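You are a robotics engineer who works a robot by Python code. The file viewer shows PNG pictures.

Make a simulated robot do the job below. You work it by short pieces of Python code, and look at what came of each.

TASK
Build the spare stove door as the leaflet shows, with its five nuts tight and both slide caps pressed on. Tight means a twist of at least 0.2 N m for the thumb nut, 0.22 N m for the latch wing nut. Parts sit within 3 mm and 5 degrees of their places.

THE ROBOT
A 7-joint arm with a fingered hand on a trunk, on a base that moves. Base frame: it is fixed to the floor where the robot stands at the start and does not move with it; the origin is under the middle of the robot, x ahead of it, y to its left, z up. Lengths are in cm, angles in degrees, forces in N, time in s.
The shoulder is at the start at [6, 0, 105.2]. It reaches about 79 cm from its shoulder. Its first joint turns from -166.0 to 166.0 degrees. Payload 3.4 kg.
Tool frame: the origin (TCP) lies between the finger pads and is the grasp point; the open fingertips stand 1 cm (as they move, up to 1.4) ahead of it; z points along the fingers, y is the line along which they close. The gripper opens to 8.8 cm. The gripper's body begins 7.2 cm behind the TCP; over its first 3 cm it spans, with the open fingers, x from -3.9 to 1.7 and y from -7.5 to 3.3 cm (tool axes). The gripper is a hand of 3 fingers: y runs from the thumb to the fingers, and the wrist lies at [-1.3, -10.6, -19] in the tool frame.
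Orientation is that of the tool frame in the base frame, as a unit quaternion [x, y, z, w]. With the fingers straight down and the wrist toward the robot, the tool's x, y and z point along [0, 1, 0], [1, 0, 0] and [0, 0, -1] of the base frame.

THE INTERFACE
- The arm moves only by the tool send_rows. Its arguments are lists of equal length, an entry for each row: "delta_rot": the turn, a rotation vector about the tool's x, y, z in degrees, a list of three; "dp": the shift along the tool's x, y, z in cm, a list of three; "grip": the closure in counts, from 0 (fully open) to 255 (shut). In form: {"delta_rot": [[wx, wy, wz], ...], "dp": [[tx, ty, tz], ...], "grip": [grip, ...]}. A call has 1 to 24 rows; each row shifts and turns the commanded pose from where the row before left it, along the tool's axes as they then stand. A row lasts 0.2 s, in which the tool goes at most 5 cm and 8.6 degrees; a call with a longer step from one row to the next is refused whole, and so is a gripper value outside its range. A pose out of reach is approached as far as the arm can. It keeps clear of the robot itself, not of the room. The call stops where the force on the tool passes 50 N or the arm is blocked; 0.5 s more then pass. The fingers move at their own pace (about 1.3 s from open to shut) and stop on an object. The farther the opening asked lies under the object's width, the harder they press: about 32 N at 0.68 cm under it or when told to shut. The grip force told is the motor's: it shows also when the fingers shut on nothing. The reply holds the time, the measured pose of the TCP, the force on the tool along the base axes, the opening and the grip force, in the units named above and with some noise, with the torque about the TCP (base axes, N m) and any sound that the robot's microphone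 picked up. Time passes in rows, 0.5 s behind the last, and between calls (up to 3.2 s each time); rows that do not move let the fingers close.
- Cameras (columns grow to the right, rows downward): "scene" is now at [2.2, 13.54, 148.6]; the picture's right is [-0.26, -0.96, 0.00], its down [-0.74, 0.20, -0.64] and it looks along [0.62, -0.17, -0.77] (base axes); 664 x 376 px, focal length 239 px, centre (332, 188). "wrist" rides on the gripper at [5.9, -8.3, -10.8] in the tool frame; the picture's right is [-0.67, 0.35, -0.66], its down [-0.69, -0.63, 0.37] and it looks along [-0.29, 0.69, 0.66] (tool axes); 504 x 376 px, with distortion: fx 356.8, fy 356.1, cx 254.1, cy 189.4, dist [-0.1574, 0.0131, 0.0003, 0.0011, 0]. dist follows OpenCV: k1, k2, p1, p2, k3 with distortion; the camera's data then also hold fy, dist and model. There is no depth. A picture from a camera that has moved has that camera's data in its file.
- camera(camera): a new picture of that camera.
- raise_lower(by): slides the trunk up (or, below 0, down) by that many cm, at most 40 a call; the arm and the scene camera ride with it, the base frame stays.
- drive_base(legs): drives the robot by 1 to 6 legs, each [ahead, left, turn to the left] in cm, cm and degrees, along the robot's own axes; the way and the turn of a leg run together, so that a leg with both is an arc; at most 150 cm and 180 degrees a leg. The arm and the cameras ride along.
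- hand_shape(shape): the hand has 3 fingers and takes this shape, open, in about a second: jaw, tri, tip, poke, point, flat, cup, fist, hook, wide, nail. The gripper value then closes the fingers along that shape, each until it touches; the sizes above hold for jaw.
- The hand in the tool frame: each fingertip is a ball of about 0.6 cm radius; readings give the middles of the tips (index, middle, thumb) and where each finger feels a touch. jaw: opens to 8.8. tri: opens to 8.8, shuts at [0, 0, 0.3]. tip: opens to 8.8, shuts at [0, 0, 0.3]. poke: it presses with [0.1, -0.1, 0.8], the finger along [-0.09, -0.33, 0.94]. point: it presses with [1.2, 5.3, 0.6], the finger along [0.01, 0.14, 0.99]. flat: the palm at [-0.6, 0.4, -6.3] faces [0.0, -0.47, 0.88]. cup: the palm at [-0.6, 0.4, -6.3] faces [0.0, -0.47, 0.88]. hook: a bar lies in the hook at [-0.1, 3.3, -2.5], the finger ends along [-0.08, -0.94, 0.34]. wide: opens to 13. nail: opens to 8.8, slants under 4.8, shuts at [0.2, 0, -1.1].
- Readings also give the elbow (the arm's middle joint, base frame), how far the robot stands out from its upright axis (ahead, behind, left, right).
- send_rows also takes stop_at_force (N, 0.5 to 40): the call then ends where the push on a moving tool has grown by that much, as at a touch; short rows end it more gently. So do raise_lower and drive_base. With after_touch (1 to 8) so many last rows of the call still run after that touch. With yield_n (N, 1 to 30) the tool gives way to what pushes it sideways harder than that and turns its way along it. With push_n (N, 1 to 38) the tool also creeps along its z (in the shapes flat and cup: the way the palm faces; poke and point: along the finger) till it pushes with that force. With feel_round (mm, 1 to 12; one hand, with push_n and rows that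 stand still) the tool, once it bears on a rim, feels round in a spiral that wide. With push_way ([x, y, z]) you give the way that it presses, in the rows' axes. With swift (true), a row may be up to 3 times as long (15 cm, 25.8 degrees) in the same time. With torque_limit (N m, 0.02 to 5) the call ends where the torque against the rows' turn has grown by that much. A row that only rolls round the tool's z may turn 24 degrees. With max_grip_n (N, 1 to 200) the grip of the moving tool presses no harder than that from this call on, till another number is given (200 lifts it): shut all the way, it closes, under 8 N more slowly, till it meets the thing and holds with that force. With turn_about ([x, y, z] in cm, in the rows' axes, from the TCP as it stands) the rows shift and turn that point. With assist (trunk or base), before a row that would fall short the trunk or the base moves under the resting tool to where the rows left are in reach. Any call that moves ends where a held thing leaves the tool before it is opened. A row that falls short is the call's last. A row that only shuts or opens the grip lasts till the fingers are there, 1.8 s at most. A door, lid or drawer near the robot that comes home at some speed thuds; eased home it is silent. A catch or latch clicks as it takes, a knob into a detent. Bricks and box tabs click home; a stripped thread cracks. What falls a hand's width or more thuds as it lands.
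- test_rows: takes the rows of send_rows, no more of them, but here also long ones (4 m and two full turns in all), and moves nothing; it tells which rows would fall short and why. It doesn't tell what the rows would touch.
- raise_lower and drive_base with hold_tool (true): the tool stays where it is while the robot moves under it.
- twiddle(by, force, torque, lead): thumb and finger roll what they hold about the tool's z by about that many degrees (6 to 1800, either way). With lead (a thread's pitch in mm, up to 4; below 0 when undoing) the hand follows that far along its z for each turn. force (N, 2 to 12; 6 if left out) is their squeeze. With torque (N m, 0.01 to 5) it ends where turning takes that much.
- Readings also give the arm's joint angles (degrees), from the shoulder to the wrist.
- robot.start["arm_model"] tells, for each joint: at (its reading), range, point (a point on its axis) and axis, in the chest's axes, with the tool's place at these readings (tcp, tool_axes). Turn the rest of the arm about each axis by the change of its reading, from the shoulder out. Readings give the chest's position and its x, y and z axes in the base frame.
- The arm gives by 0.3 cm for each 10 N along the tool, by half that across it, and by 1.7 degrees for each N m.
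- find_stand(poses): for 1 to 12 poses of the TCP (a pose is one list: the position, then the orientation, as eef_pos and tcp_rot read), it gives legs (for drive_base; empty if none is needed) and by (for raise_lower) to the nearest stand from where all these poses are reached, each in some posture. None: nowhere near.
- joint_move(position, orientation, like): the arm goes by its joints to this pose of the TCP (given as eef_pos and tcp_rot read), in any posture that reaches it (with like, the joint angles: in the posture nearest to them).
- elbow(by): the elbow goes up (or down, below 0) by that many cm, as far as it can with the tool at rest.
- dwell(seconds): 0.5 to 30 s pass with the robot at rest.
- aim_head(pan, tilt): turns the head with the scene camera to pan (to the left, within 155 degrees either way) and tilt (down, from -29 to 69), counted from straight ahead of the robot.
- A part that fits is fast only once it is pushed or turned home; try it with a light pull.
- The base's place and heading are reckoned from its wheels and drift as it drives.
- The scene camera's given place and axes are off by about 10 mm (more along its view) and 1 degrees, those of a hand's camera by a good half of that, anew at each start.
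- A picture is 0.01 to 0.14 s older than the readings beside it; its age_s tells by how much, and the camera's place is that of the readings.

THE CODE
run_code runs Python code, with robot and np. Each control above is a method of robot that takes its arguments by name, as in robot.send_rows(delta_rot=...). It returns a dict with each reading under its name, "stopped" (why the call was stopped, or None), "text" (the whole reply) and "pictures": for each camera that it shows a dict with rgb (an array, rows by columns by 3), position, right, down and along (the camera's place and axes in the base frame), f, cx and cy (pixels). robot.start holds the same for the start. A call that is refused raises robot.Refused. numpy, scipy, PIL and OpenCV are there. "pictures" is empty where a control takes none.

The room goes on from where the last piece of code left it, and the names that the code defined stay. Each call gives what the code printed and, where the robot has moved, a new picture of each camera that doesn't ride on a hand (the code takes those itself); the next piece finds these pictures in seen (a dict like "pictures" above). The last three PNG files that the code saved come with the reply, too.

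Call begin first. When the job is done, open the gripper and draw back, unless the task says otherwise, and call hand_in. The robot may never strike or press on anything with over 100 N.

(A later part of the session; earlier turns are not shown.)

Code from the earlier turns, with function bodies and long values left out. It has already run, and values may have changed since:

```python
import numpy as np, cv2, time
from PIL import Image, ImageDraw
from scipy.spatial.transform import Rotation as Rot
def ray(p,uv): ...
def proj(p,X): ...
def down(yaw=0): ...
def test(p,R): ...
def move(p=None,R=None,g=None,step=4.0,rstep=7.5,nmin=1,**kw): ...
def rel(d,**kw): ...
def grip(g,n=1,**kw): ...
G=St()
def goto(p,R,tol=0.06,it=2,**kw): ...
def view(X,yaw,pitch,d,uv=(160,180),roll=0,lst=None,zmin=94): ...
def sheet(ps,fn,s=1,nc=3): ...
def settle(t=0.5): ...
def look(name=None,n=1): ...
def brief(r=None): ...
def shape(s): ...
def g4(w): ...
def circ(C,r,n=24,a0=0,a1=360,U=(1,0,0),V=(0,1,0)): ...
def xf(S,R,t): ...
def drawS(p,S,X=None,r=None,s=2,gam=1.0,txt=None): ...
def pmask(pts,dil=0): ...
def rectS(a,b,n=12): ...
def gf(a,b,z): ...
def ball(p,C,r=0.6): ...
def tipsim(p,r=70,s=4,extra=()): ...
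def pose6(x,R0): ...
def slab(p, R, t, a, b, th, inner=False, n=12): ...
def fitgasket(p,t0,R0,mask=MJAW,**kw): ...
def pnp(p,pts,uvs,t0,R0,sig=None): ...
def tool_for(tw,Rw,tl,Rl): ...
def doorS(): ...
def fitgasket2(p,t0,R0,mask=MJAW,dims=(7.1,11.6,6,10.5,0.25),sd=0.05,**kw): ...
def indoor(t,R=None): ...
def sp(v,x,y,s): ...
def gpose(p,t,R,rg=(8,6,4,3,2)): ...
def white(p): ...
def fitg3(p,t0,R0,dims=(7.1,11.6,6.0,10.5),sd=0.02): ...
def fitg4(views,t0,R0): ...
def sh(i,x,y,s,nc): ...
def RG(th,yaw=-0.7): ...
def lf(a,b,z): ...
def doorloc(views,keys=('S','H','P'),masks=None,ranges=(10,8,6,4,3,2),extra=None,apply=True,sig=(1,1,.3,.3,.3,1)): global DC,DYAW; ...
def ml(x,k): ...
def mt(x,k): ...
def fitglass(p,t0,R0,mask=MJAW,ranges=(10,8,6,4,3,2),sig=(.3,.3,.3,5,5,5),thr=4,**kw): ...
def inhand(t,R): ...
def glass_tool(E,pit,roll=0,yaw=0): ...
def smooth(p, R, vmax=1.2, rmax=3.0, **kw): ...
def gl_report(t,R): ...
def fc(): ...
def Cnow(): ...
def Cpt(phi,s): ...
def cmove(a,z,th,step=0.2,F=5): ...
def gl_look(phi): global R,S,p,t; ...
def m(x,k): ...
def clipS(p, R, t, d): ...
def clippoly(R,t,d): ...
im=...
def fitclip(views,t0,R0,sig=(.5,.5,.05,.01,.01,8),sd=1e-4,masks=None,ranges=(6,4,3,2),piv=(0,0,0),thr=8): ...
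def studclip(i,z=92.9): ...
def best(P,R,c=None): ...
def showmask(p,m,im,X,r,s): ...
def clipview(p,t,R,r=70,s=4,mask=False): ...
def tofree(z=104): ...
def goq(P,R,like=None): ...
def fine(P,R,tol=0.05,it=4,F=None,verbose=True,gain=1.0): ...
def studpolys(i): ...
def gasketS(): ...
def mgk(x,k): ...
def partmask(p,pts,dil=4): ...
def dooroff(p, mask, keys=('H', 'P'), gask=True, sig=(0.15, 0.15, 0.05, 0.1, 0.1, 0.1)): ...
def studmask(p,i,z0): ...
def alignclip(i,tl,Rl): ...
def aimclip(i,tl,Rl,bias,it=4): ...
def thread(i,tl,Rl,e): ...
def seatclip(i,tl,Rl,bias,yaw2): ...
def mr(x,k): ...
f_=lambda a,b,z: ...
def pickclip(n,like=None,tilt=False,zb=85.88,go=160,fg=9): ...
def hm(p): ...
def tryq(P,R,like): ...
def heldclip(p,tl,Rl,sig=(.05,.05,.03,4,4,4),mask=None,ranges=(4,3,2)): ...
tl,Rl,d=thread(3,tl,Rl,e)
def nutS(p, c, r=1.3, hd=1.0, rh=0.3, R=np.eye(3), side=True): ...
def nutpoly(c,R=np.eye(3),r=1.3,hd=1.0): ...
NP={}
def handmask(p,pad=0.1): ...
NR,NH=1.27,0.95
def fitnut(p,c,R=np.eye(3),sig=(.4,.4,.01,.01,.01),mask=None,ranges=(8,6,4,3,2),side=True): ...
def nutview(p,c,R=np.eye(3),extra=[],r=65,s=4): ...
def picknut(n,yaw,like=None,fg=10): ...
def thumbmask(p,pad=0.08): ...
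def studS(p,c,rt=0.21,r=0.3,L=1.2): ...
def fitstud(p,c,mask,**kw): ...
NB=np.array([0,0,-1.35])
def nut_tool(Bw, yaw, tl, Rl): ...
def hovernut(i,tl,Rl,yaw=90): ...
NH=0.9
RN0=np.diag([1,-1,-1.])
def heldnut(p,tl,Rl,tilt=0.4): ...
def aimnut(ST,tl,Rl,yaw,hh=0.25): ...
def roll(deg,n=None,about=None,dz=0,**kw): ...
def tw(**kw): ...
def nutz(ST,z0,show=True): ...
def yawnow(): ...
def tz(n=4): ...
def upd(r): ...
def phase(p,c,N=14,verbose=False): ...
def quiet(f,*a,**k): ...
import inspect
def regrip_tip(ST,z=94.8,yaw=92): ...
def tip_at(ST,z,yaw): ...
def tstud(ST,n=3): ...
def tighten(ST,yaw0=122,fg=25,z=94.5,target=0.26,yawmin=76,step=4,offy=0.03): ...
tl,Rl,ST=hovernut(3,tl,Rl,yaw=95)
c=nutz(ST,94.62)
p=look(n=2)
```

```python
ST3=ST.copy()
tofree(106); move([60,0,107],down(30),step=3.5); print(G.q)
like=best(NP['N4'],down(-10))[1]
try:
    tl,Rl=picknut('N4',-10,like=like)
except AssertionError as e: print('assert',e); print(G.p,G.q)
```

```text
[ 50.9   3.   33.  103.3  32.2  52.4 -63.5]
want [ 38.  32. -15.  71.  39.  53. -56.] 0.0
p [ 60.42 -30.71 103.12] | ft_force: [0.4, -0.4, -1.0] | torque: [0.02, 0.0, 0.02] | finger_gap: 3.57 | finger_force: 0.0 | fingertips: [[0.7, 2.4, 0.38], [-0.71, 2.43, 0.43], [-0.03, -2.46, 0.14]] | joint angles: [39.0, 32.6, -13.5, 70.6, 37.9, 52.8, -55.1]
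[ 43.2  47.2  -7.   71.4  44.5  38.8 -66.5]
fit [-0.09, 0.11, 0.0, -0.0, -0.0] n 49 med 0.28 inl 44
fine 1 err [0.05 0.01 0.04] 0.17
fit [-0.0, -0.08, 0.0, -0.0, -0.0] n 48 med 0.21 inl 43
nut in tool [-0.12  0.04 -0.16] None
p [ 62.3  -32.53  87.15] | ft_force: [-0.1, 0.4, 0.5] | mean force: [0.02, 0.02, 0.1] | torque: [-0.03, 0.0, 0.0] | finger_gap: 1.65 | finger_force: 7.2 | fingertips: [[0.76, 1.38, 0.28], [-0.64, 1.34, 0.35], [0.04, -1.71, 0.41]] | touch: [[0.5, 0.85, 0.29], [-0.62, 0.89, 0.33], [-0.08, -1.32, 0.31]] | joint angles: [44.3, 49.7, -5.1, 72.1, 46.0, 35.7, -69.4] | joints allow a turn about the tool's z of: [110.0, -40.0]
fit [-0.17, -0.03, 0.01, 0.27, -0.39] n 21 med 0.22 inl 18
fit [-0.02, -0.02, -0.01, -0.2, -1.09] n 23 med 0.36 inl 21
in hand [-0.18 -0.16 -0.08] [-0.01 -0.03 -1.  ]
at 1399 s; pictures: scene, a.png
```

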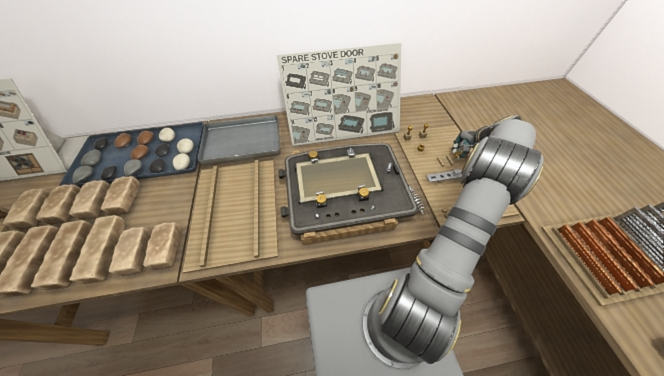

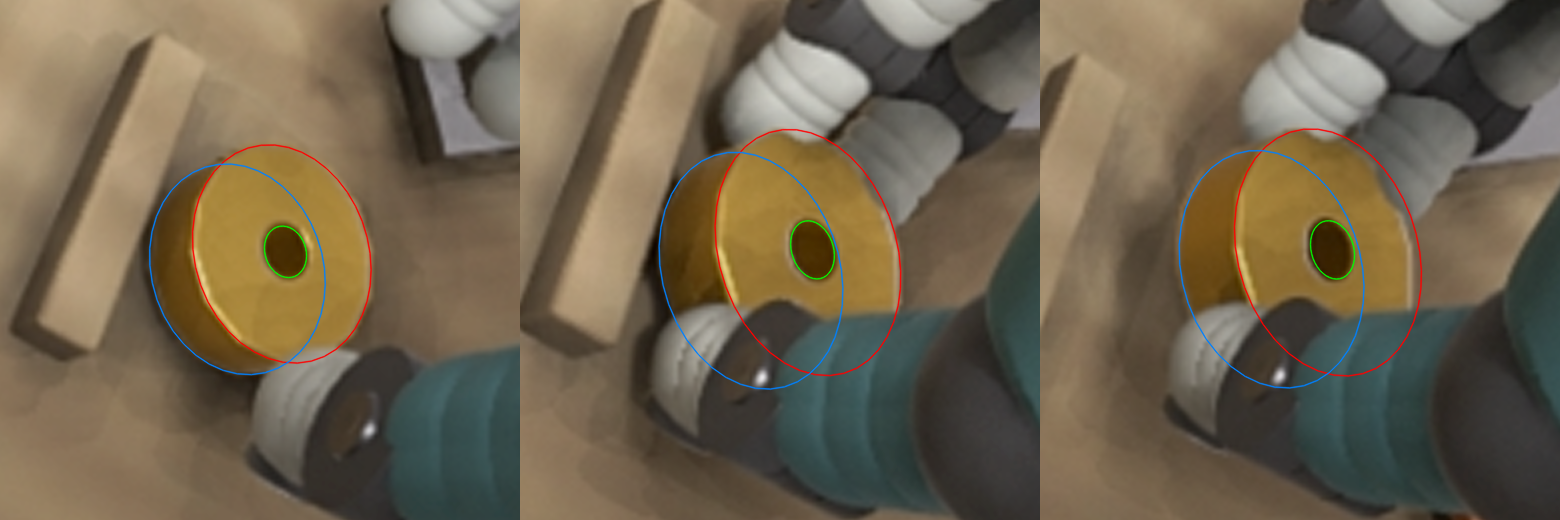

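```python
tofree(106)
st=studclip(4,94.67)[0]; print(st,best(st,down(100)),best(st,down(55)))
print(test([63,2,105],down(60))[:100])
move([63,2,105],down(60),step=3); print(G.q)
tl,Rl,ST=hovernut(4,tl,Rl,yaw=95); print(ST)
```

```text
[66.71  4.15 94.62] (29, array([  28.,   55.,   32.,   55.,   10.,   86., -107.]), array([ 39.,  -4., 118.])) (59, array([ 10.,  31.,  -4.,  88.,  46.,  55., -94.]), array([ 34.,   2., 126.]))
every row is in reach
fingertips at the last pose, as now bent (base frame): [[63.0, 3.4, 104.8], [6
[ 22.7  20.6   6.6  83.8  35.8  69.9 -87.4]
[ 19.   32.9   8.5  79.7  33.9  62.9 -91.5]
fit [0.15, 0.05, -0.0, -0.09, 0.08] n 32 med 0.35 inl 26
in hand [-0.3  -0.05 -0.08] [-0.  0. -1.]
fit [0.03, 0.02, 0.0] n 22 med 0.38 inl 14
[  19.3   46.9   12.6   57.2   26.4   87.2 -108.6]
fit [-0.09, -0.04, -0.01, -0.2, 0.05] n 34 med 0.35 inl 26
in hand [-0.21 -0.08 -0.08] [-0.  0. -1.]
fit [-0.02, 0.02, -0.0] n 23 med 0.2 inl 21
stud offsets [array([0.03, 0.02, 0.  ]), array([-0.02,  0.02, -0.  ])]
[66.71  4.17 94.62]
at 1409 s; pictures: scene, a.png
```

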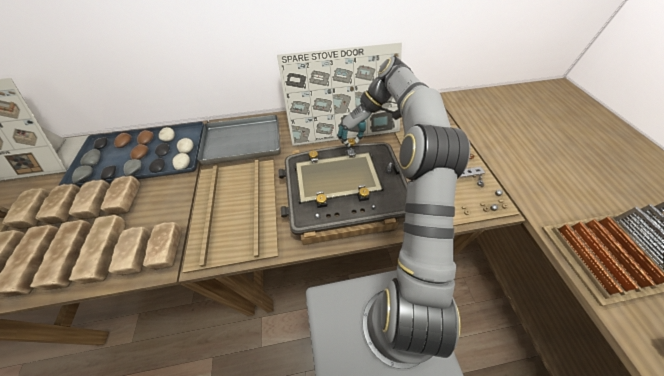

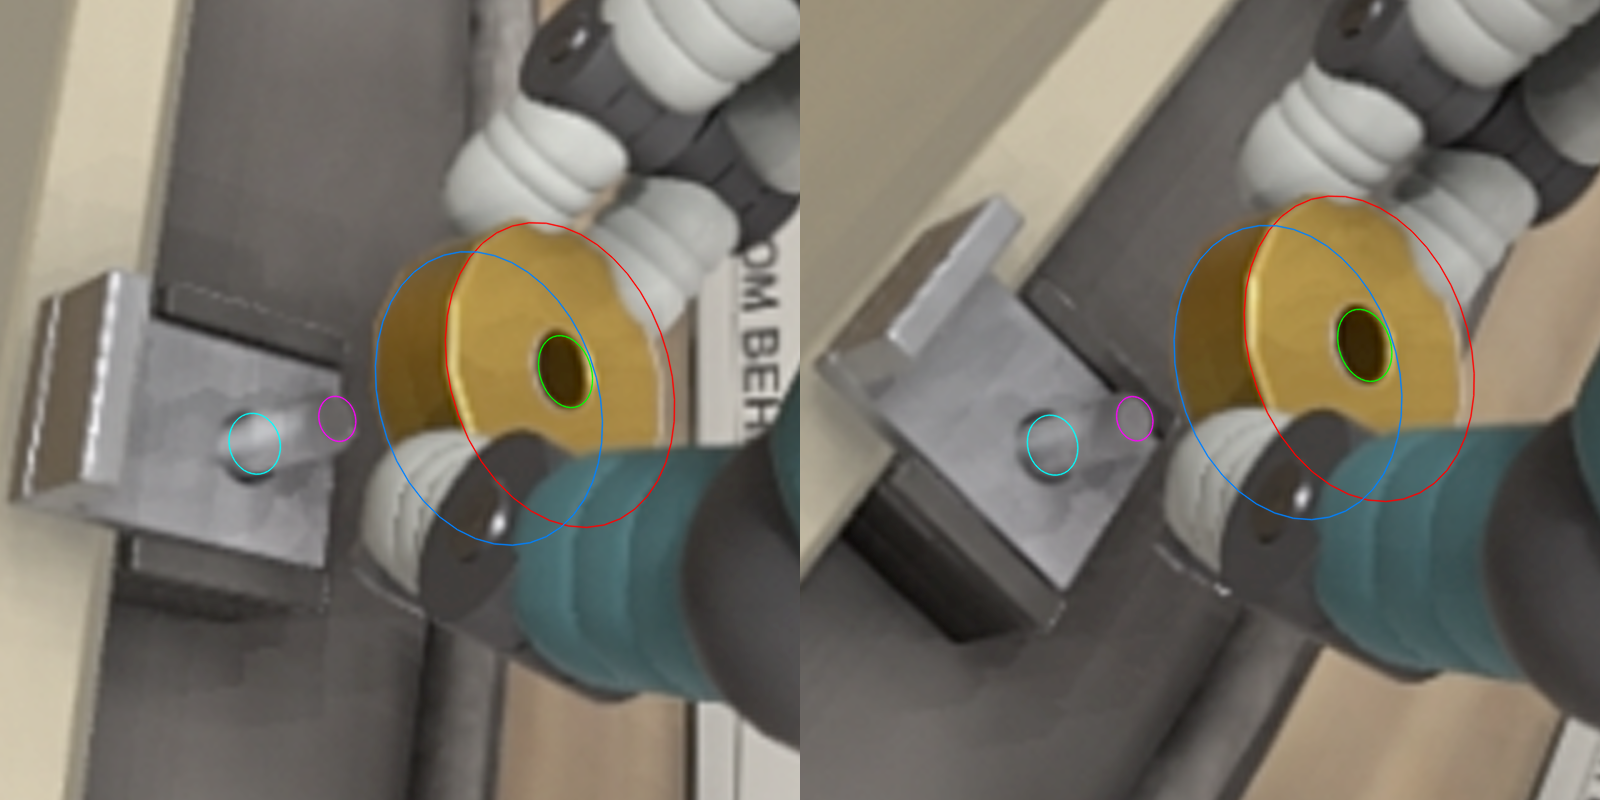

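```python
p=look(n=3); ims=[]
for t0 in (0,5,10):
    R0=G.R@Rot.from_rotvec(np.radians([0,-t0,0])).as_matrix()@RN0
    c,R=fitnut(p,G.p+G.R@tl,R0,sig=(.2,.2,.1,6,6),ranges=(4,3,2,2),mask=thumbmask(p)); t_,R_=inhand(c,R); print(t_,R_[:,2]); ims.append(nutview(p,c,R,r=65,s=4))
sheet(ims,'a.png')
```

```text
fit [0.05, 0.09, -0.15, -2.48, 0.76] n 37 med 0.32 inl 32
[-0.28  0.02  0.07] [-0.02  0.04 -1.  ]
fit [0.02, 0.1, -0.16, -2.84, 5.6] n 37 med 0.29 inl 32
[-0.28  0.04  0.09] [-0.01  0.04 -1.  ]
fit [-0.01, 0.11, -0.19, -3.16, 10.65] n 37 med 0.31 inl 32
[-0.3   0.05  0.11] [-0.02  0.04 -1.  ]
at 1410 s; pictures: scene, a.png
```

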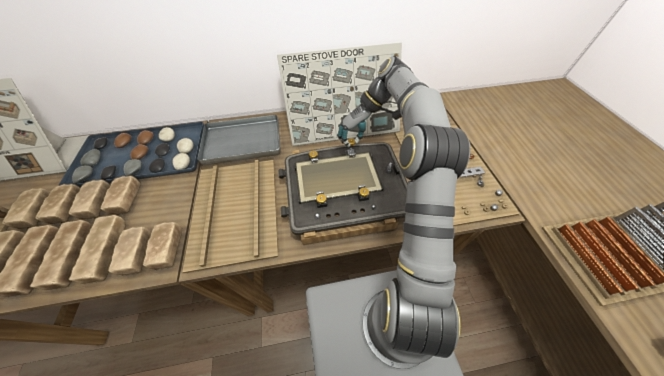

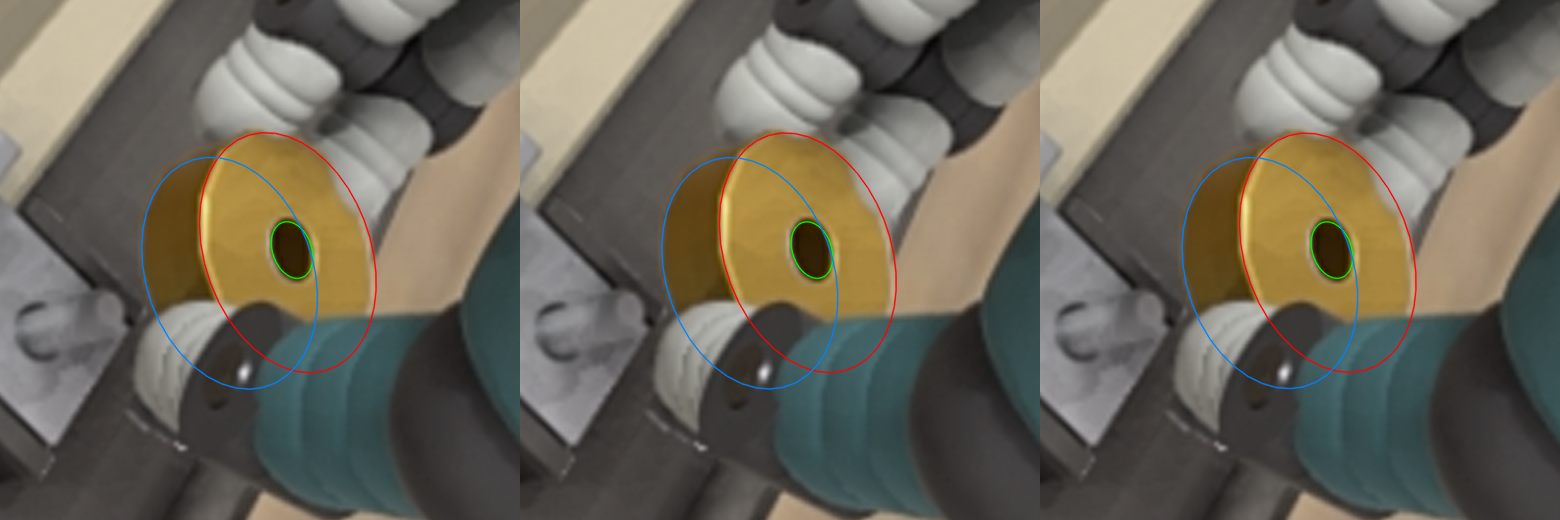

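```python
uv=proj(p,(G.p+G.R@tl)[None])[0]; print(uv)
x0,y0=int(uv[0])-55,int(uv[1])-45
im=Image.fromarray(p['rgb'][y0:y0+90,x0:x0+100]).resize((1000,900),Image.BICUBIC)
from PIL import ImageDraw
d=ImageDraw.Draw(im)
for i in range(0,100,10): d.line([(i*10,0),(i*10,12)],fill=(255,0,0)); d.text((i*10+2,12),str(x0+i),fill=(255,0,0))
for i in range(0,90,10): d.line([(0,i*10),(12,i*10)],fill=(255,0,0)); d.text((14,i*10),str(y0+i),fill=(255,0,0))
im.save('b.png'); print(x0,y0); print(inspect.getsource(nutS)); print(NR,NH,NB); brief()
```

```text
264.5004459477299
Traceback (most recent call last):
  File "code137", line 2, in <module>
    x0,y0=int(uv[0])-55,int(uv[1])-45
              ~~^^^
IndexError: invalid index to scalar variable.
at 1410 s; pictures: none, as the robot has not moved
```

```python
uv=proj(p,(G.p+G.R@tl)); print(uv)
x0,y0=int(uv[0])-55,int(uv[1])-45
im=Image.fromarray(p['rgb'][y0:y0+90,x0:x0+100]).resize((1000,900),Image.BICUBIC)
from PIL import ImageDraw
d=ImageDraw.Draw(im)
for i in range(0,100,10): d.line([(i*10,0),(i*10,12)],fill=(255,0,0)); d.text((i*10+2,12),str(x0+i),fill=(255,0,0))
for i in range(0,90,10): d.line([(0,i*10),(12,i*10)],fill=(255,0,0)); d.text((14,i*10),str(y0+i),fill=(255,0,0))
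im.save('b.png'); print(x0,y0); print(NR,NH,NB); brief()
```

```text
[264.5  267.68]
209 222
1.27 0.9 [ 0.    0.   -1.35]
p [66.48  4.21 97.75] | ft_force: [-0.2, -0.1, -0.6] | mean force: [-0.1, 0.34, -0.44] | torque: [-0.04, 0.04, 0.01] | finger_gap: 1.73 | finger_force: 10.2 | fingertips: [[0.79, 1.24, 0.28], [-0.71, 1.45, 0.39], [0.05, -1.71, 0.19]] | touch: [[0.5, 0.87, 0.33], [-0.63, 1.08, 0.35], [-0.14, -1.29, 0.14]] | joint angles: [19.3, 46.9, 12.6, 57.2, 26.4, 87.2, -108.6]
at 1410 s; pictures: b.png
```

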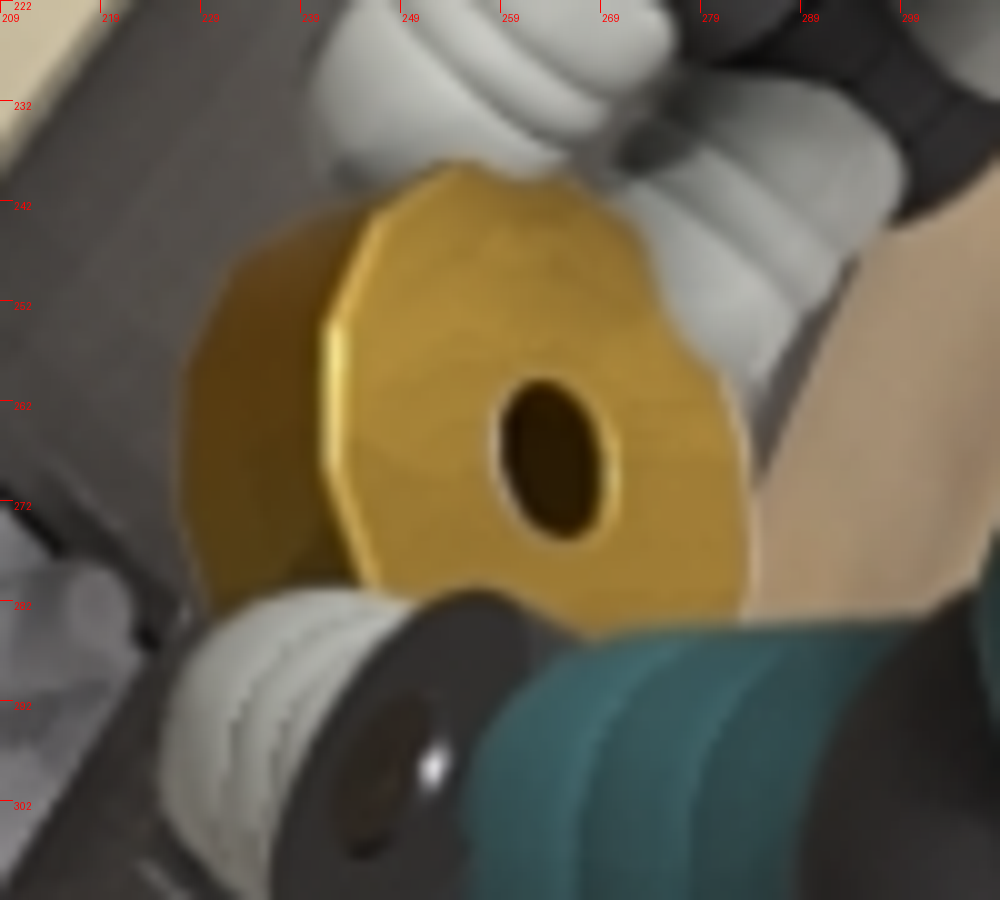

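```python
from scipy.optimize import least_squares
def px(L): return np.array(L)/10+[x0-0.5,y0-0.5]
Tp=px([(452,160),(376,206),(324,322),(324,462),(364,582),(724,380),(752,460),(760,530),(750,610),(575,178),(632,225)])
Hp=px([(541,378),(567,542),(500,435),(604,485)])
Bp=px([(300,215),(232,262),(185,375),(177,490),(212,612)])
def radres(uvs,c,R,r,z):
    out=[]
    for u in uvs:
        o,dv=ray(p,u) if isinstance(ray(p,u),tuple) else (p['position'],ray(p,u))
        o=R.T@(o-c); dv=R.T@dv; t=(z-o[2])/dv[2]; q=o+t*dv; out.append(np.hypot(q[0],q[1])-r)
    return np.array(out)
c0=G.p+G.R@tl
def fr(x):
    R=Rot.from_rotvec(np.radians([x[3],x[4],0])).as_matrix(); c=c0+x[:3]
    return np.r_[radres(Tp,c,R,1.285,-0.03),radres(Hp,c,R,0.31,-0.03),radres(Bp,c,R,1.285,-0.88),x[2]*0.1]
s=least_squares(fr,np.zeros(5)); print(s.x,s.fun.round(2))
R=Rot.from_rotvec(np.radians([s.x[3],s.x[4],0])).as_matrix(); c=c0+s.x[:3]; print(inhand(c,R)); Image.fromarray(nutview(p,c,R,r=60,s=7)).save('a.png')
```

```text
[-0.05 -0.03  0.05 -3.05  3.02] [-0.01  0.    0.01  0.02 -0.   -0.03  0.01  0.01 -0.01  0.01 -0.    0.02  0.04 -0.01  0.01  0.01  0.01 -0.02  0.   -0.02  0.  ]
(array([-0.16, -0.1 , -0.12]), array([[-0.99, -0.09, -0.06],
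       [-0.09,  0.99,  0.05],
       [ 0.05,  0.05, -1.  ]]))
at 1410 s; pictures: a.png
```

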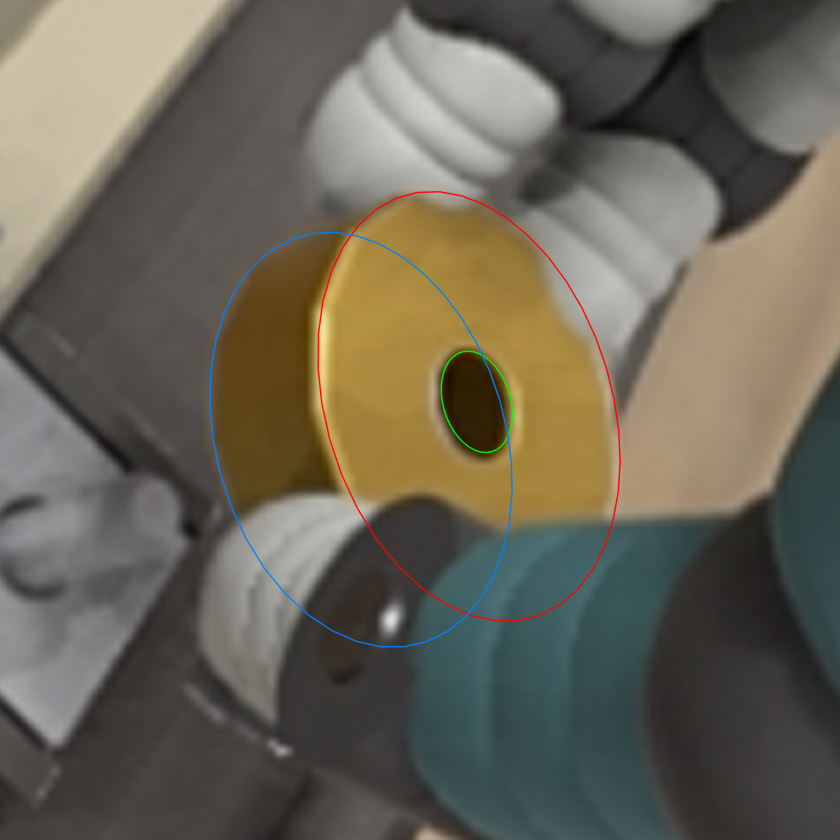

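```python
RN00=RN0.copy(); tl,Rl=inhand(c,R); RN0=Rl.copy()
tl,Rl,e=aimnut(ST,tl,Rl,95)
z0=G.p[2]
r=rel([0,0,-1.5],step=0.15,stop_at_force=3); print(z0-G.p[2]); settle(); brief()
p=look(); c,R,tl,Rl=heldnut(p,tl,Rl,tilt=2); print(c,c-ST,R[:,2]); Image.fromarray(nutview(p,c,R,r=80,s=5)).save('a.png'); RN0=RN00
```

```text
fit [0.05, -0.0, -0.0, -0.03, -0.03] n 37 med 0.37 inl 29
in hand [-0.2  -0.11 -0.12] [-0.06  0.05 -1.  ]
err [0.05 0.06 0.21]
fit [-0.03, 0.03, -0.0, -0.04, -0.03] n 37 med 0.36 inl 29
in hand [-0.18 -0.08 -0.12] [-0.06  0.05 -1.  ]
err [-0.08 -0.04  0.24]
fit [0.0, -0.01, -0.0, -0.03, -0.02] n 37 med 0.36 inl 29
in hand [-0.18 -0.09 -0.12] [-0.06  0.05 -1.  ]
err [-0.1   0.08  0.27]
fit [-0.05, -0.04, -0.0, -0.02, -0.06] n 37 med 0.41 inl 30
in hand [-0.12 -0.13 -0.12] [-0.06  0.05 -1.  ]
err [-0.03 -0.1   0.2 ]
STOPPED: stopped in row 9: the force on the tool changed by as much as was asked; the commanded pose now lies on the row's line, as far along as the tool got
1.0432976229122914
p [66.63  4.2  94.99] | ft_force: [-4.5, -0.1, -2.6] | mean force: [-3.39, -0.74, -2.44] | torque: [-0.06, 0.02, -0.01] | finger_gap: 1.41 | finger_force: 10.5 | fingertips: [[0.73, 1.1, 0.44], [-0.73, 1.33, 0.42], [0.06, -1.52, 0.28]] | touch: [[0.63, 0.96, 0.31], [-0.55, 1.17, 0.49], [0.02, -1.3, 0.16]] | joint angles: [22.0, 47.1, 14.1, 63.3, 28.9, 81.2, -114.7]
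fit [-0.03, -0.0, -0.0, -0.82, -1.68] n 35 med 0.32 inl 28
in hand [-0.08 -0.12 -0.12] [-0.03  0.06 -1.  ]
[66.72  4.08 95.11] [ 0.01 -0.09  0.5 ] [-0.03  0.01  1.  ]
at 1418 s; pictures: scene, a.png
```

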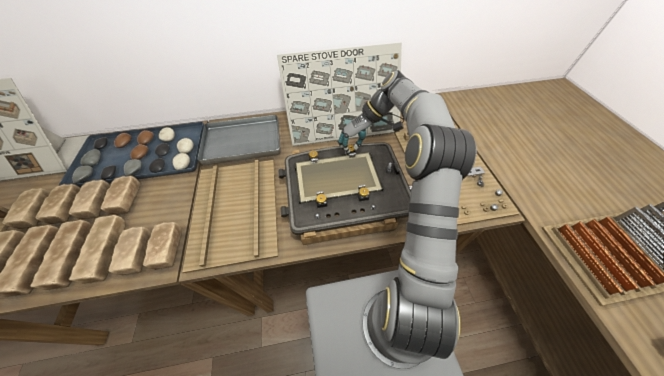

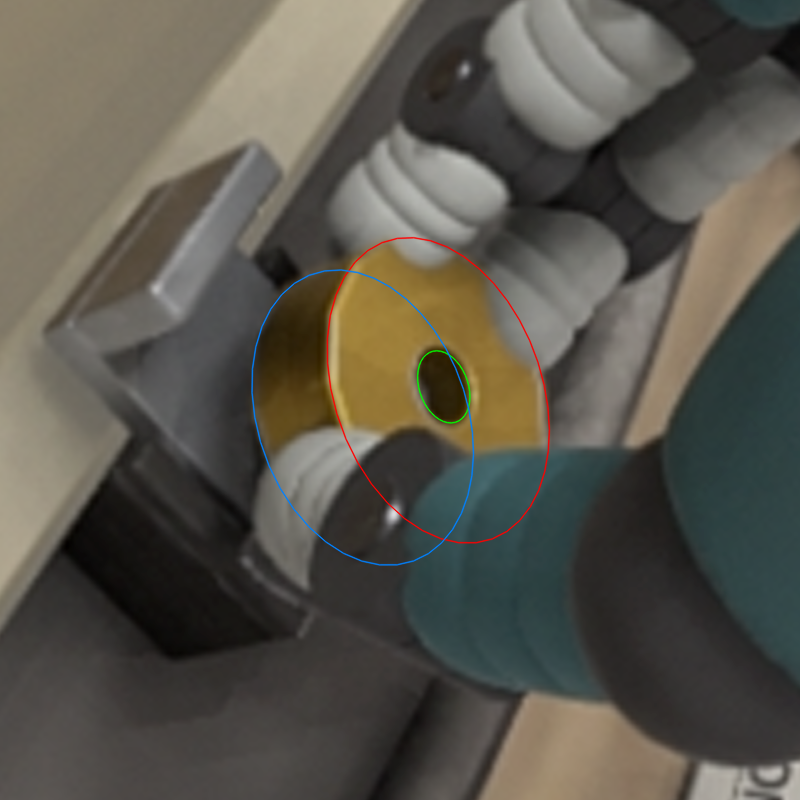

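```python
grip(145); rel([0,0,2.3],step=0.6); goto(np.r_[ST[:2],97.3],down(95),it=1)
p=look(n=2); c,R=fitnut(p,np.r_[ST[:2],95.0],sig=(.1,.1,.1,2,2),ranges=(5,4,3,2),mask=thumbmask(p)); print(c,R[:,2]); a=nutview(p,c,R,r=80,s=4)
ST[:2]=(ST[:2]+c[:2])/2
shape('tip'); grip(145)
tip_at(ST,94.8,100); brief()
r=tw(by=360,force=6,torque=0.1,lead=1.0); print(yawnow()); c=nutz(ST,94.9,show=False); p=look(); sheet([a,nutview(p,c,r=80,s=4)],'a.png',nc=2)
```

```text
fit [-0.05, -0.02, -0.03, 0.82, -0.75] n 51 med 0.16 inl 51
[66.65  4.14 94.97] [-0.01 -0.01  1.  ]
fine 1 err [ 0.04  0.04 -0.02] 0.35
p [66.71  4.23 94.78] | ft_force: [0.7, -0.1, 0.6] | mean force: [0.23, 0.13, 0.12] | torque: [-0.01, -0.01, -0.01] | finger_gap: 3.85 | finger_force: 0.1 | fingertips: [[-0.02, 2.43, 0.27], [-0.74, -0.22, -3.89], [-0.04, -2.57, 0.27]] | joint angles: [18.8, 52.2, 13.5, 54.0, 24.2, 88.3, -113.0]
[66.69  4.21 94.69] 1457.6 [0.02, 0.0, 0.01] 2.83 fingers rolled: 360.0 | strokes: 12
100.17905474339257
fit [0.01, -0.12, 0.15, 0.08, -0.15] n 48 med 0.16 inl 45
nut [ 0.01 -0.12  0.44] top 95.10931623961815
at 1459 s; pictures: scene, a.png
```

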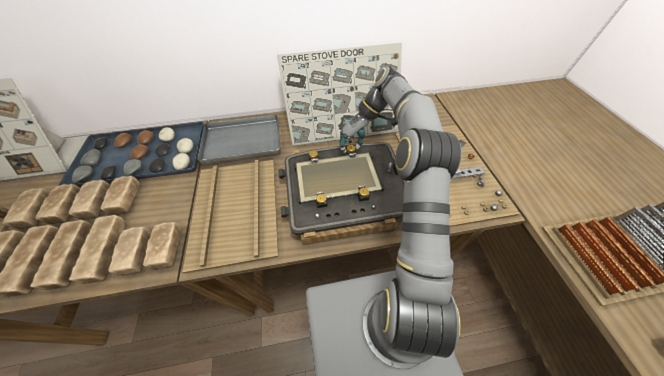

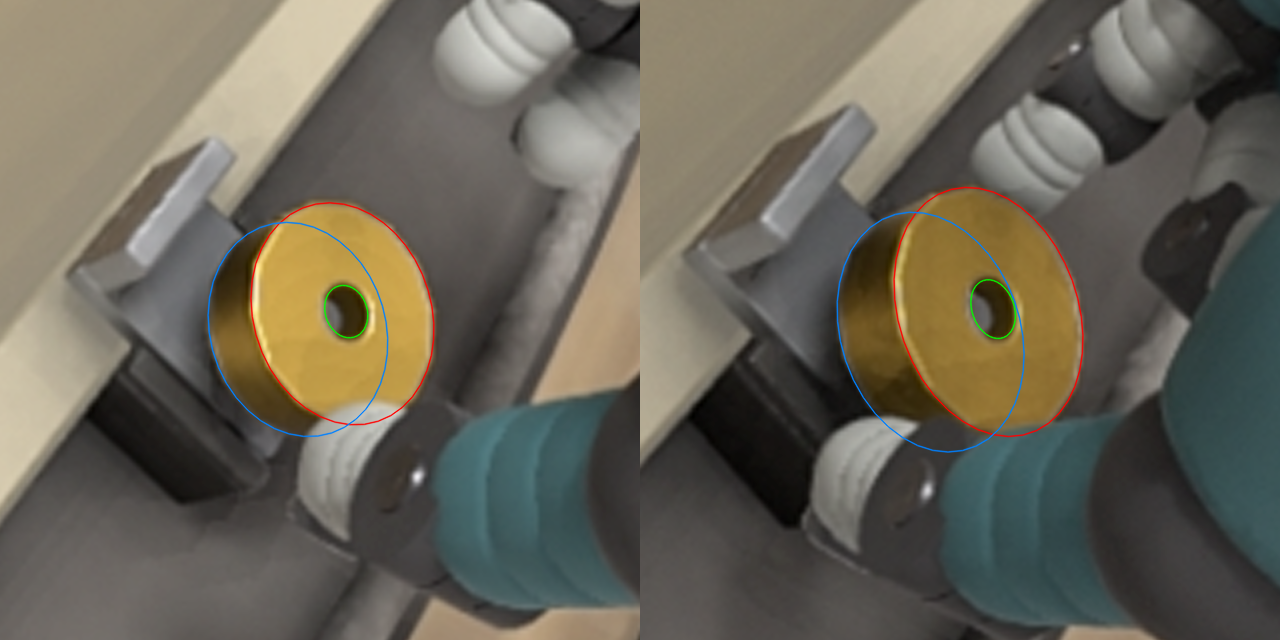

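```python
r=tw(by=1100,force=6,torque=0.1,lead=1.0); print(yawnow(),G.q); c=nutz(ST,94.62)
```

```text
[66.5   4.27 94.44] 1523.5 [0.0, -0.03, 0.02] 2.98 fingers rolled: 906.0 | strokes: 25 | stopped: the twist at the wrist rose to the torque asked for
47.785035418706684 [ 20.3  28.7   9.6  92.6  38.8  46.4 -84.5]
fit [-0.0, 0.05, 0.03, -0.05, -0.92] n 47 med 0.2 inl 44
nut [-0.01  0.05  0.04] top 94.7059691057508
at 1524 s; pictures: scene, a.png
```

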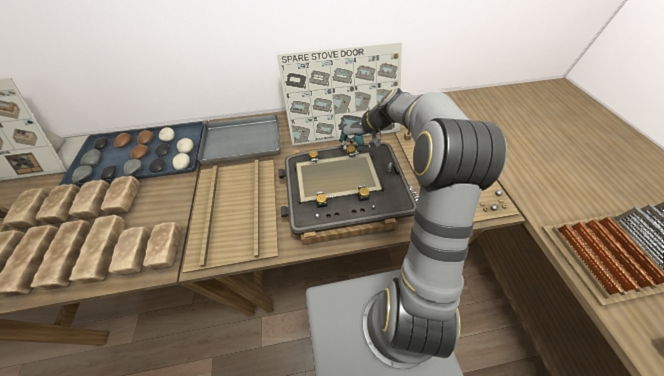

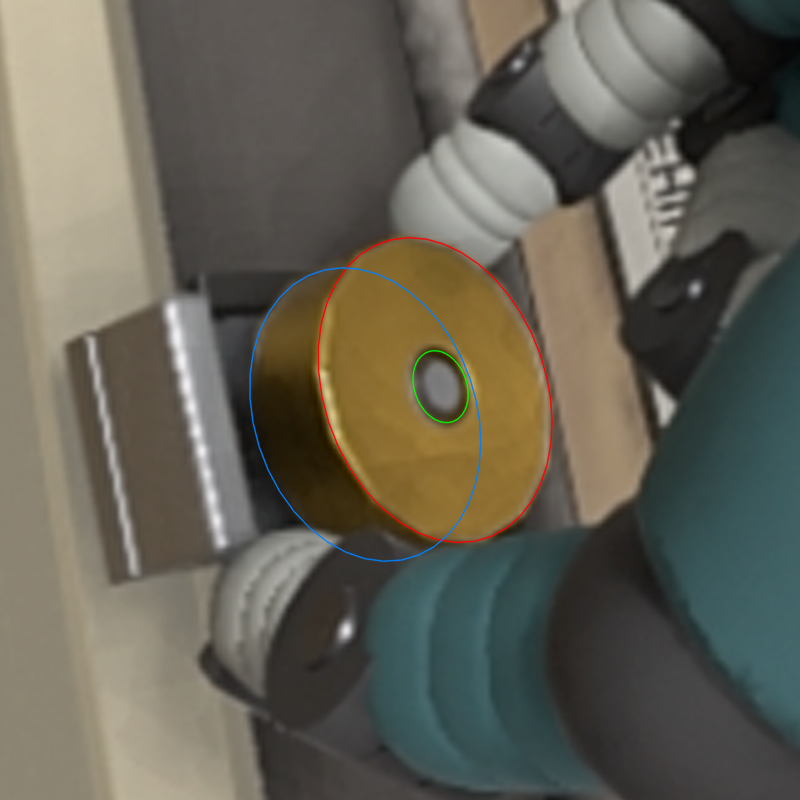

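```python
rel([0.1,-0.05,0.0]); rel([0,0,2.6],step=0.5); grip(145); shape('tri'); grip(150)
goto(np.r_[ST[:2],97.2],down(95),it=1)
p=look(n=2); c,_=fitnut(p,np.r_[ST[:2],94.63],sig=(.2,.2,.01,.01,.01),ranges=(5,4,3,2),mask=thumbmask(p)); print(c,ST); ST[:2]=(ST[:2]+c[:2])/2; print('phase',phase(p,c))
log=tighten(ST,yaw0=103,fg=20,z=94.45,target=0.265,offy=0.0,yawmin=57)
rel([0,0,2.6],step=0.6); p=look(n=2); print('phase',phase(p,c)); c=nutz(ST,94.62)
```

```text
fit [0.03, -0.04, 0.0, 0.0, -0.0] n 49 med 0.34 inl 47
[66.71  4.11 94.63] [66.68  4.16 94.62]
fit [-0.01, 0.0, 0.0, 0.0, -0.0] n 37 med 0.28 inl 36
phase (-9.8, 0.0051)
fine 1 err [-0.09 -0.07  0.06] 0.28
zero -0.0 [0.   0.24 0.13]
gripped -0.064 [-0.8   0.53  0.03] 1.81 [[0.7, 1.36, 0.36], [-0.75, 1.33, 0.29], [0.1, -1.55, 0.23]]
98.8 -0.006 [-3.6  2.2  0.2] 1.8 [[0.61, 1.28, 0.29], [-0.76, 1.52, 0.39], [-0.06, -1.44, 0.2]]
95.1 0.015 [-2.3 -0.1  0.1] 1.79 [[0.73, 1.32, 0.28], [-0.76, 1.52, 0.39], [-0.11, -1.49, 0.17]]
91.2 0.081 [-3.5  0.6  0.1] 1.77 [[0.73, 1.32, 0.28], [-0.76, 1.52, 0.39], [-0.11, -1.45, 0.21]]
87.1 0.132 [-3.5  1.4 -0.1] 1.72 [[0.58, 1.21, 0.25], [-0.71, 1.39, 0.33], [0.06, -1.5, 0.26]]
83.1 0.128 [-3.5  1.6  0.1] 1.72 [[0.83, 1.17, 0.25], [-0.71, 1.39, 0.33], [0.06, -1.5, 0.26]]
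79.1 0.165 [-5.7  1.4  0.2] 1.8 [[0.71, 1.05, 0.14], [-0.93, 1.61, 0.23], [0.05, -1.49, 0.24]]
75.2 0.188 [-7.   1.7 -0. ] 1.82 [[0.67, 1.27, 0.22], [-0.93, 1.61, 0.23], [0.05, -1.49, 0.24]]
71.3 0.174 [-5.9  0.6 -0.1] 1.81 [[0.7, 1.09, 0.14], [-0.93, 1.61, 0.23], [-0.09, -1.57, 0.22]]
67.3 0.201 [-6.8  2.2  0.2] 1.78 [[0.7, 1.09, 0.14], [-0.78, 1.46, 0.26], [0.0, -1.53, 0.23]]
63.5 0.209 [-5.6  0.6 -0.1] 1.77 [[0.7, 1.09, 0.14], [-0.78, 1.46, 0.26], [-0.06, -1.48, 0.18]]
59.1 0.201 [-4.2  1.6 -0. ] 1.73 [[0.7, 1.09, 0.14], [-0.78, 1.46, 0.26], [-0.06, -1.48, 0.18]]
fit [0.01, 0.0, 0.0, 0.0, -0.0] n 38 med 0.25 inl 37
phase (-4.5, 0.0051)
fit [-0.0, -0.04, 0.06, 0.08, -0.44] n 50 med 0.22 inl 48
nut [-0.   -0.04  0.06] top 94.73256815626652
at 1574 s; pictures: scene, a.png
```

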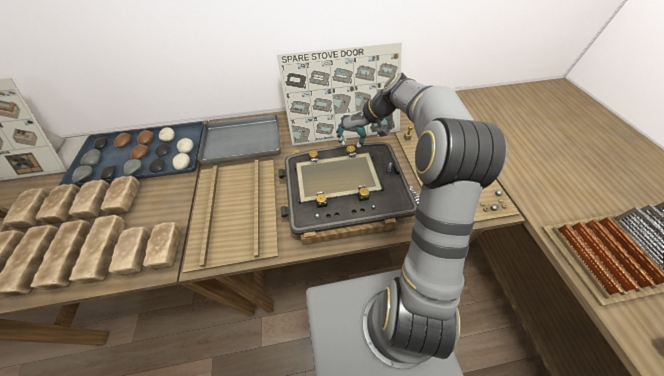

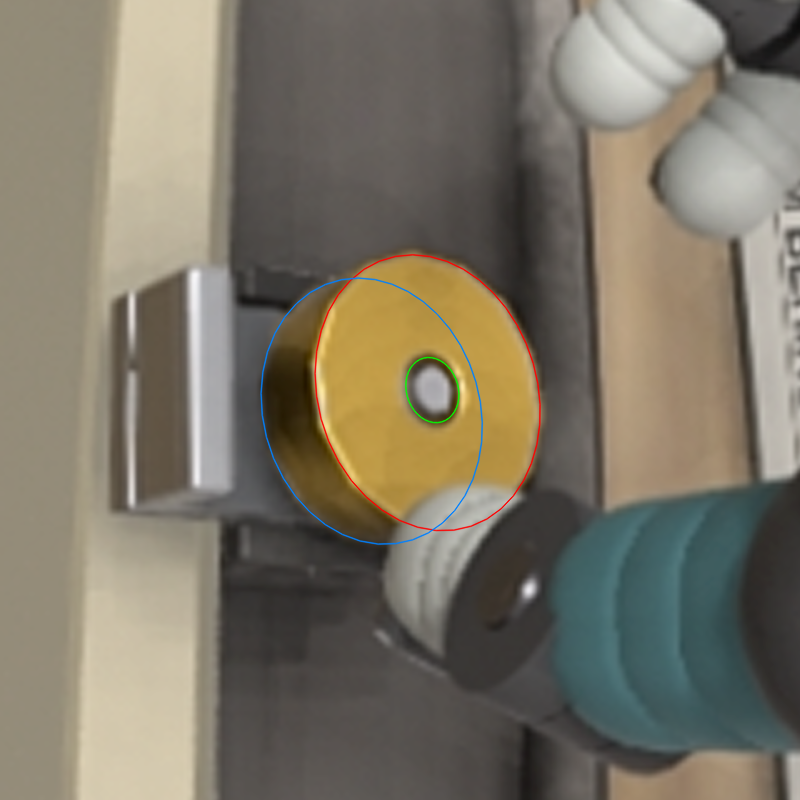

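```python
log=tighten(ST+[-0.04,0,0],yaw0=104,fg=20,z=94.45,target=0.265,offy=0.0,yawmin=57)
rel([0,0,2.6],step=0.6); p=look(n=2); print('phase',phase(p,c))
```

```text
fine 1 err [-0.02 -0.03  0.01] 0.4
zero -0.0 [ 0.04  0.2  -0.02]
gripped 0.003 [-0.79 -0.86  0.19] 1.87 [[0.69, 1.38, 0.3], [-0.97, 1.48, 0.27], [-0.03, -1.48, 0.22]]
99.8 0.03 [ 0.8 -0.4 -0.3] 1.9 [[0.78, 1.27, 0.32], [-0.85, 1.51, 0.31], [-0.15, -1.62, 0.13]]
96.2 0.125 [-0.2 -2.7 -0.1] 1.78 [[0.78, 1.27, 0.32], [-0.93, 1.42, 0.25], [-0.1, -1.46, 0.23]]
92.2 0.193 [-1.7 -1.  -0. ] 1.79 [[0.83, 1.31, 0.29], [-0.68, 1.53, 0.35], [-0.09, -1.52, 0.19]]
88.4 0.2 [ 1.6  1.3 -0.1] 1.75 [[0.73, 1.53, 0.28], [-0.68, 1.53, 0.35], [0.01, -1.56, 0.18]]
84.1 0.243 [4.6 1.1 0.3] 1.75 [[0.73, 1.53, 0.28], [-0.68, 1.53, 0.35], [0.01, -1.56, 0.18]]
80.1 0.23 [ 3.8 -0.3  0.9] 1.75 [[0.73, 1.53, 0.28], [-0.67, 1.54, 0.19], [0.01, -1.56, 0.18]]
75.5 -0.013 [-1.8  2.1 -0.3] 1.8 [[0.8, 1.28, 0.29], [-0.82, 1.48, 0.32], [0.64, -1.16, 0.07]]
71.5 -0.168 [-4.5  3.1  0.1] 1.79 [[0.81, 1.3, 0.27], [-0.82, 1.48, 0.32], [0.08, -1.46, 0.25]]
67.7 -0.133 [-6.1  2.7  0.1] 1.8 [[0.81, 1.3, 0.27], [-0.77, 1.61, 0.29], [0.03, -1.35, 0.08]]
63.7 -0.146 [-4.9  2.3 -0.3] 1.82 [[0.81, 1.22, 0.24], [-0.73, 1.52, 0.33], [-0.22, -1.36, 0.18]]
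60.1 0.002 [-5.3  2.6  0.3] 1.81 [[0.81, 1.22, 0.24], [-0.73, 1.52, 0.33], [-0.07, -1.35, 0.21]]
fit [-0.07, 0.05, 0.0, 0.0, -0.0] n 39 med 0.2 inl 38
phase (-10.2, 0.006)
at 1614 s; pictures: scene
```

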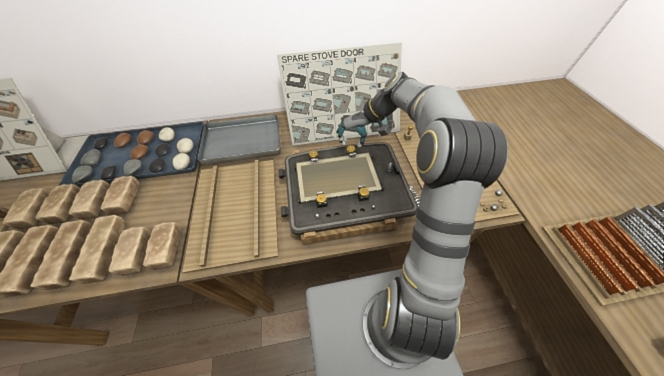

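```python
def tighten(ST,yaw0=122,fg=20,z=94.45,target=0.26,yawmin=76,step=4,offy=0.0):
    Rt=down(yaw0); P=np.r_[ST[:2],z]-Rt@np.array([0,offy,0])
    grip(150)
    if G.p[2]>z+1.5: goto(P+[0,0,1.8],Rt,it=1)
    r=move(P,Rt,step=0.4,rstep=4,stop_at_force=2.5); settle(); fine(P,Rt,it=2,tol=0.08)
    grip(255,max_grip_n=fg); t,F=tstud(ST,2); print('gripped',round(t,3),F,G.r['finger_gap'])
    log=[]; mx=0
    while yawnow()-step>=yawmin:
        ab=G.R.T@(ST-G.p)
        roll(step,about=ab); t,F=tstud(ST); log.append((yawnow(),t)); mx=max(mx,t)
        print(round(yawnow(),1),round(t,3),F.round(1),G.r['finger_gap'])
        if t>=target or np.linalg.norm(F)>14 or G.r['finger_gap']<1.2 or t<mx-0.12: break
    grip(150)
    return log
log=tighten(ST+[-0.03,0.02,0],yaw0=101,fg=21,z=94.45,target=0.26,yawmin=57)
rel([0,0,2.6],step=0.6); p=look(n=2); print('phase',phase(p,c))
```

```text
fine 1 err [-0.06 -0.   -0.06] 0.41
gripped 0.081 [-1.12 -1.52  0.03] 1.75
97.1 0.083 [-3.3 -0.4  0.3] 1.67
93.2 0.113 [-1.5 -1.4  0.8] 1.67
89.5 0.193 [-1.2 -1.3  0.8] 1.62
85.2 0.244 [-1.  -0.8  1.1] 1.62
81.4 0.253 [-2.   0.5  0.7] 1.61
77.3 0.189 [2.  1.  1.2] 1.62
73.3 0.206 [1.6 1.5 1. ] 1.71
69.4 0.236 [4.  2.  1.3] 1.64
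65.5 0.285 [3.7 0.5 1.2] 1.7
fit [-0.05, 0.02, 0.0, 0.0, -0.0] n 39 med 0.21 inl 39
phase (6.1, 0.005)
at 1648 s; pictures: scene
```

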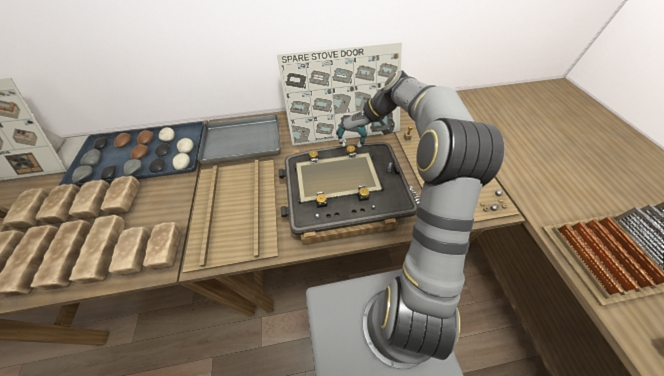

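```python
ST4=ST.copy()
tofree(106); shape('fist')
move([58,-10,108],down(10),step=3.5); print(G.q)
```

```text
[ 34.3   1.4   3.1 103.1  30.9  49.9 -55.6]
at 1653 s; pictures: scene
```

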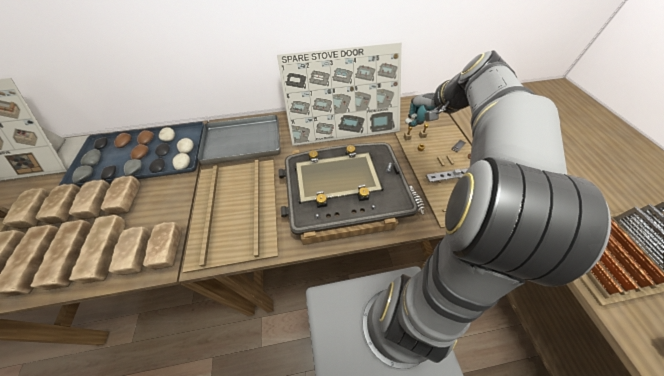

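```python
BV=[]
view([55.5,-29,87],-10,0,24,uv=(170,170),lst=BV)
view([55.5,-29,87],-35,25,24,uv=(190,170),lst=BV)
view([55.5,-29,87],-70,10,22,uv=(190,170),lst=BV)
view([46,-36,87],-70,0,19,uv=(170,170),lst=BV)
view([46,-36,87],-25,0,19,uv=(170,170),lst=BV)
view([66,-34,87],-15,0,21,uv=(170,170),lst=BV)
view([73,-25,88],-15,0,21,uv=(170,190),lst=BV)
view([70,-28,88],-60,0,22,uv=(170,170),lst=BV)
sheet([v['rgb'] for v in BV],'a.png',nc=3)
```

```text
0 [55.5, -29, 87] -10 0 [ 48.17 -31.61  95.33] [53.8, 23.0, -9.1, 99.5, 49.3, 44.0, -84.0]
1 [55.5, -29, 87] -35 25 [ 51.02 -29.11  96.28] [30.2, 33.0, -24.6, 79.8, 18.5, 59.1, -22.9]
low [ 50.98 -25.49  93.65]
low [ 40.91 -34.18  91.  ]
low [ 41.12 -38.31  91.  ]
low [ 60.42 -36.63  92.55]
low [ 68.31 -27.04  93.99]
2 [70, -28, 88] -60 0 [ 64.09 -25.55  94.14] [-0.1, 39.3, -40.6, 86.4, 9.5, 29.5, 26.9]
at 1660 s; pictures: scene, a.png
```

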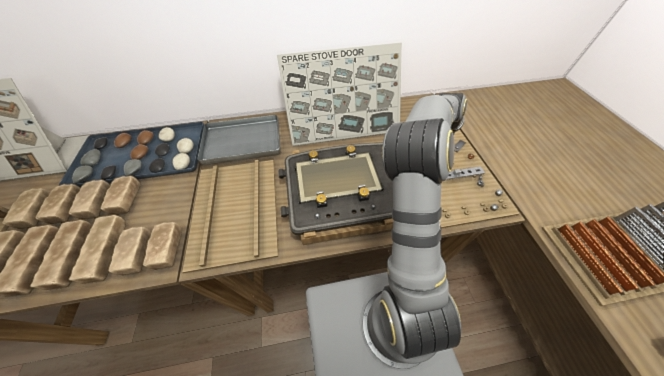

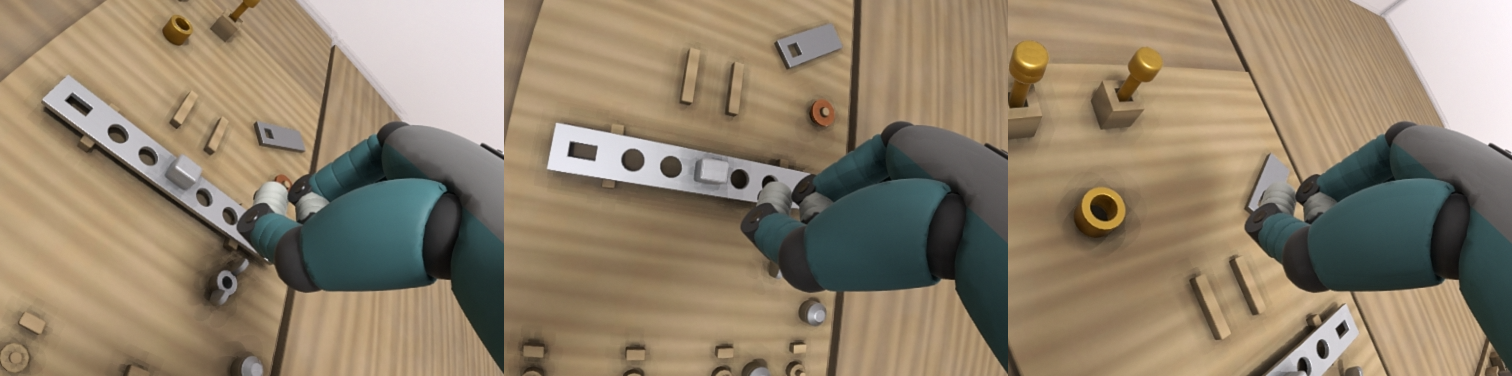

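```python
view([66,-35,86.5],-60,0,23,uv=(170,170),lst=BV,zmin=92)
view([66,-35,86.5],-10,10,23,uv=(170,170),lst=BV,zmin=92)
view([73,-25,88],-15,0,22,uv=(170,190),lst=BV,zmin=92)
view([55.5,-31,87],-20,10,26,uv=(150,120),lst=BV,zmin=92)
view([46,-36,87],-25,0,21,uv=(170,170),lst=BV,zmin=92)
view([46,-36,87],-80,0,21,uv=(170,170),lst=BV,zmin=92)
view([55.5,-31,87],-85,0,25,uv=(170,170),lst=BV,zmin=92)
sheet([v['rgb'] for v in BV[3:]],'a.png',nc=3)
```

```text
3 [66, -35, 86.5] -60 0 [ 59.84 -31.47  93.61] [12.9, 37.0, -34.4, 88.1, 12.6, 25.2, 15.2]
4 [66, -35, 86.5] -10 10 [ 60.68 -38.09  94.6 ] [50.1, 65.2, -1.6, 27.3, 20.4, 68.0, -45.3]
5 [73, -25, 88] -15 0 [ 67.9  -26.76  94.79] [37.8, 41.8, 0.4, 70.5, 23.1, 34.9, -37.3]
6 [55.5, -31, 87] -20 10 [ 45.54 -35.06  97.01] [60.2, 25.8, -2.3, 88.5, 25.5, 47.8, -56.5]
7 [46, -36, 87] -25 0 [ 40.07 -37.71  92.4 ] [74.4, 25.7, 1.9, 101.1, 47.2, 36.0, -82.5]
8 [46, -36, 87] -80 0 [ 41.69 -32.02  92.52] [-2.8, 23.0, -61.0, 120.3, 10.3, 14.8, 20.9]
9 [55.5, -31, 87] -85 0 [ 51.2  -24.23  95.82] [-31.0, 34.9, -75.3, 112.0, 10.4, 32.5, 43.8]
at 1674 s; pictures: scene, a.png
```

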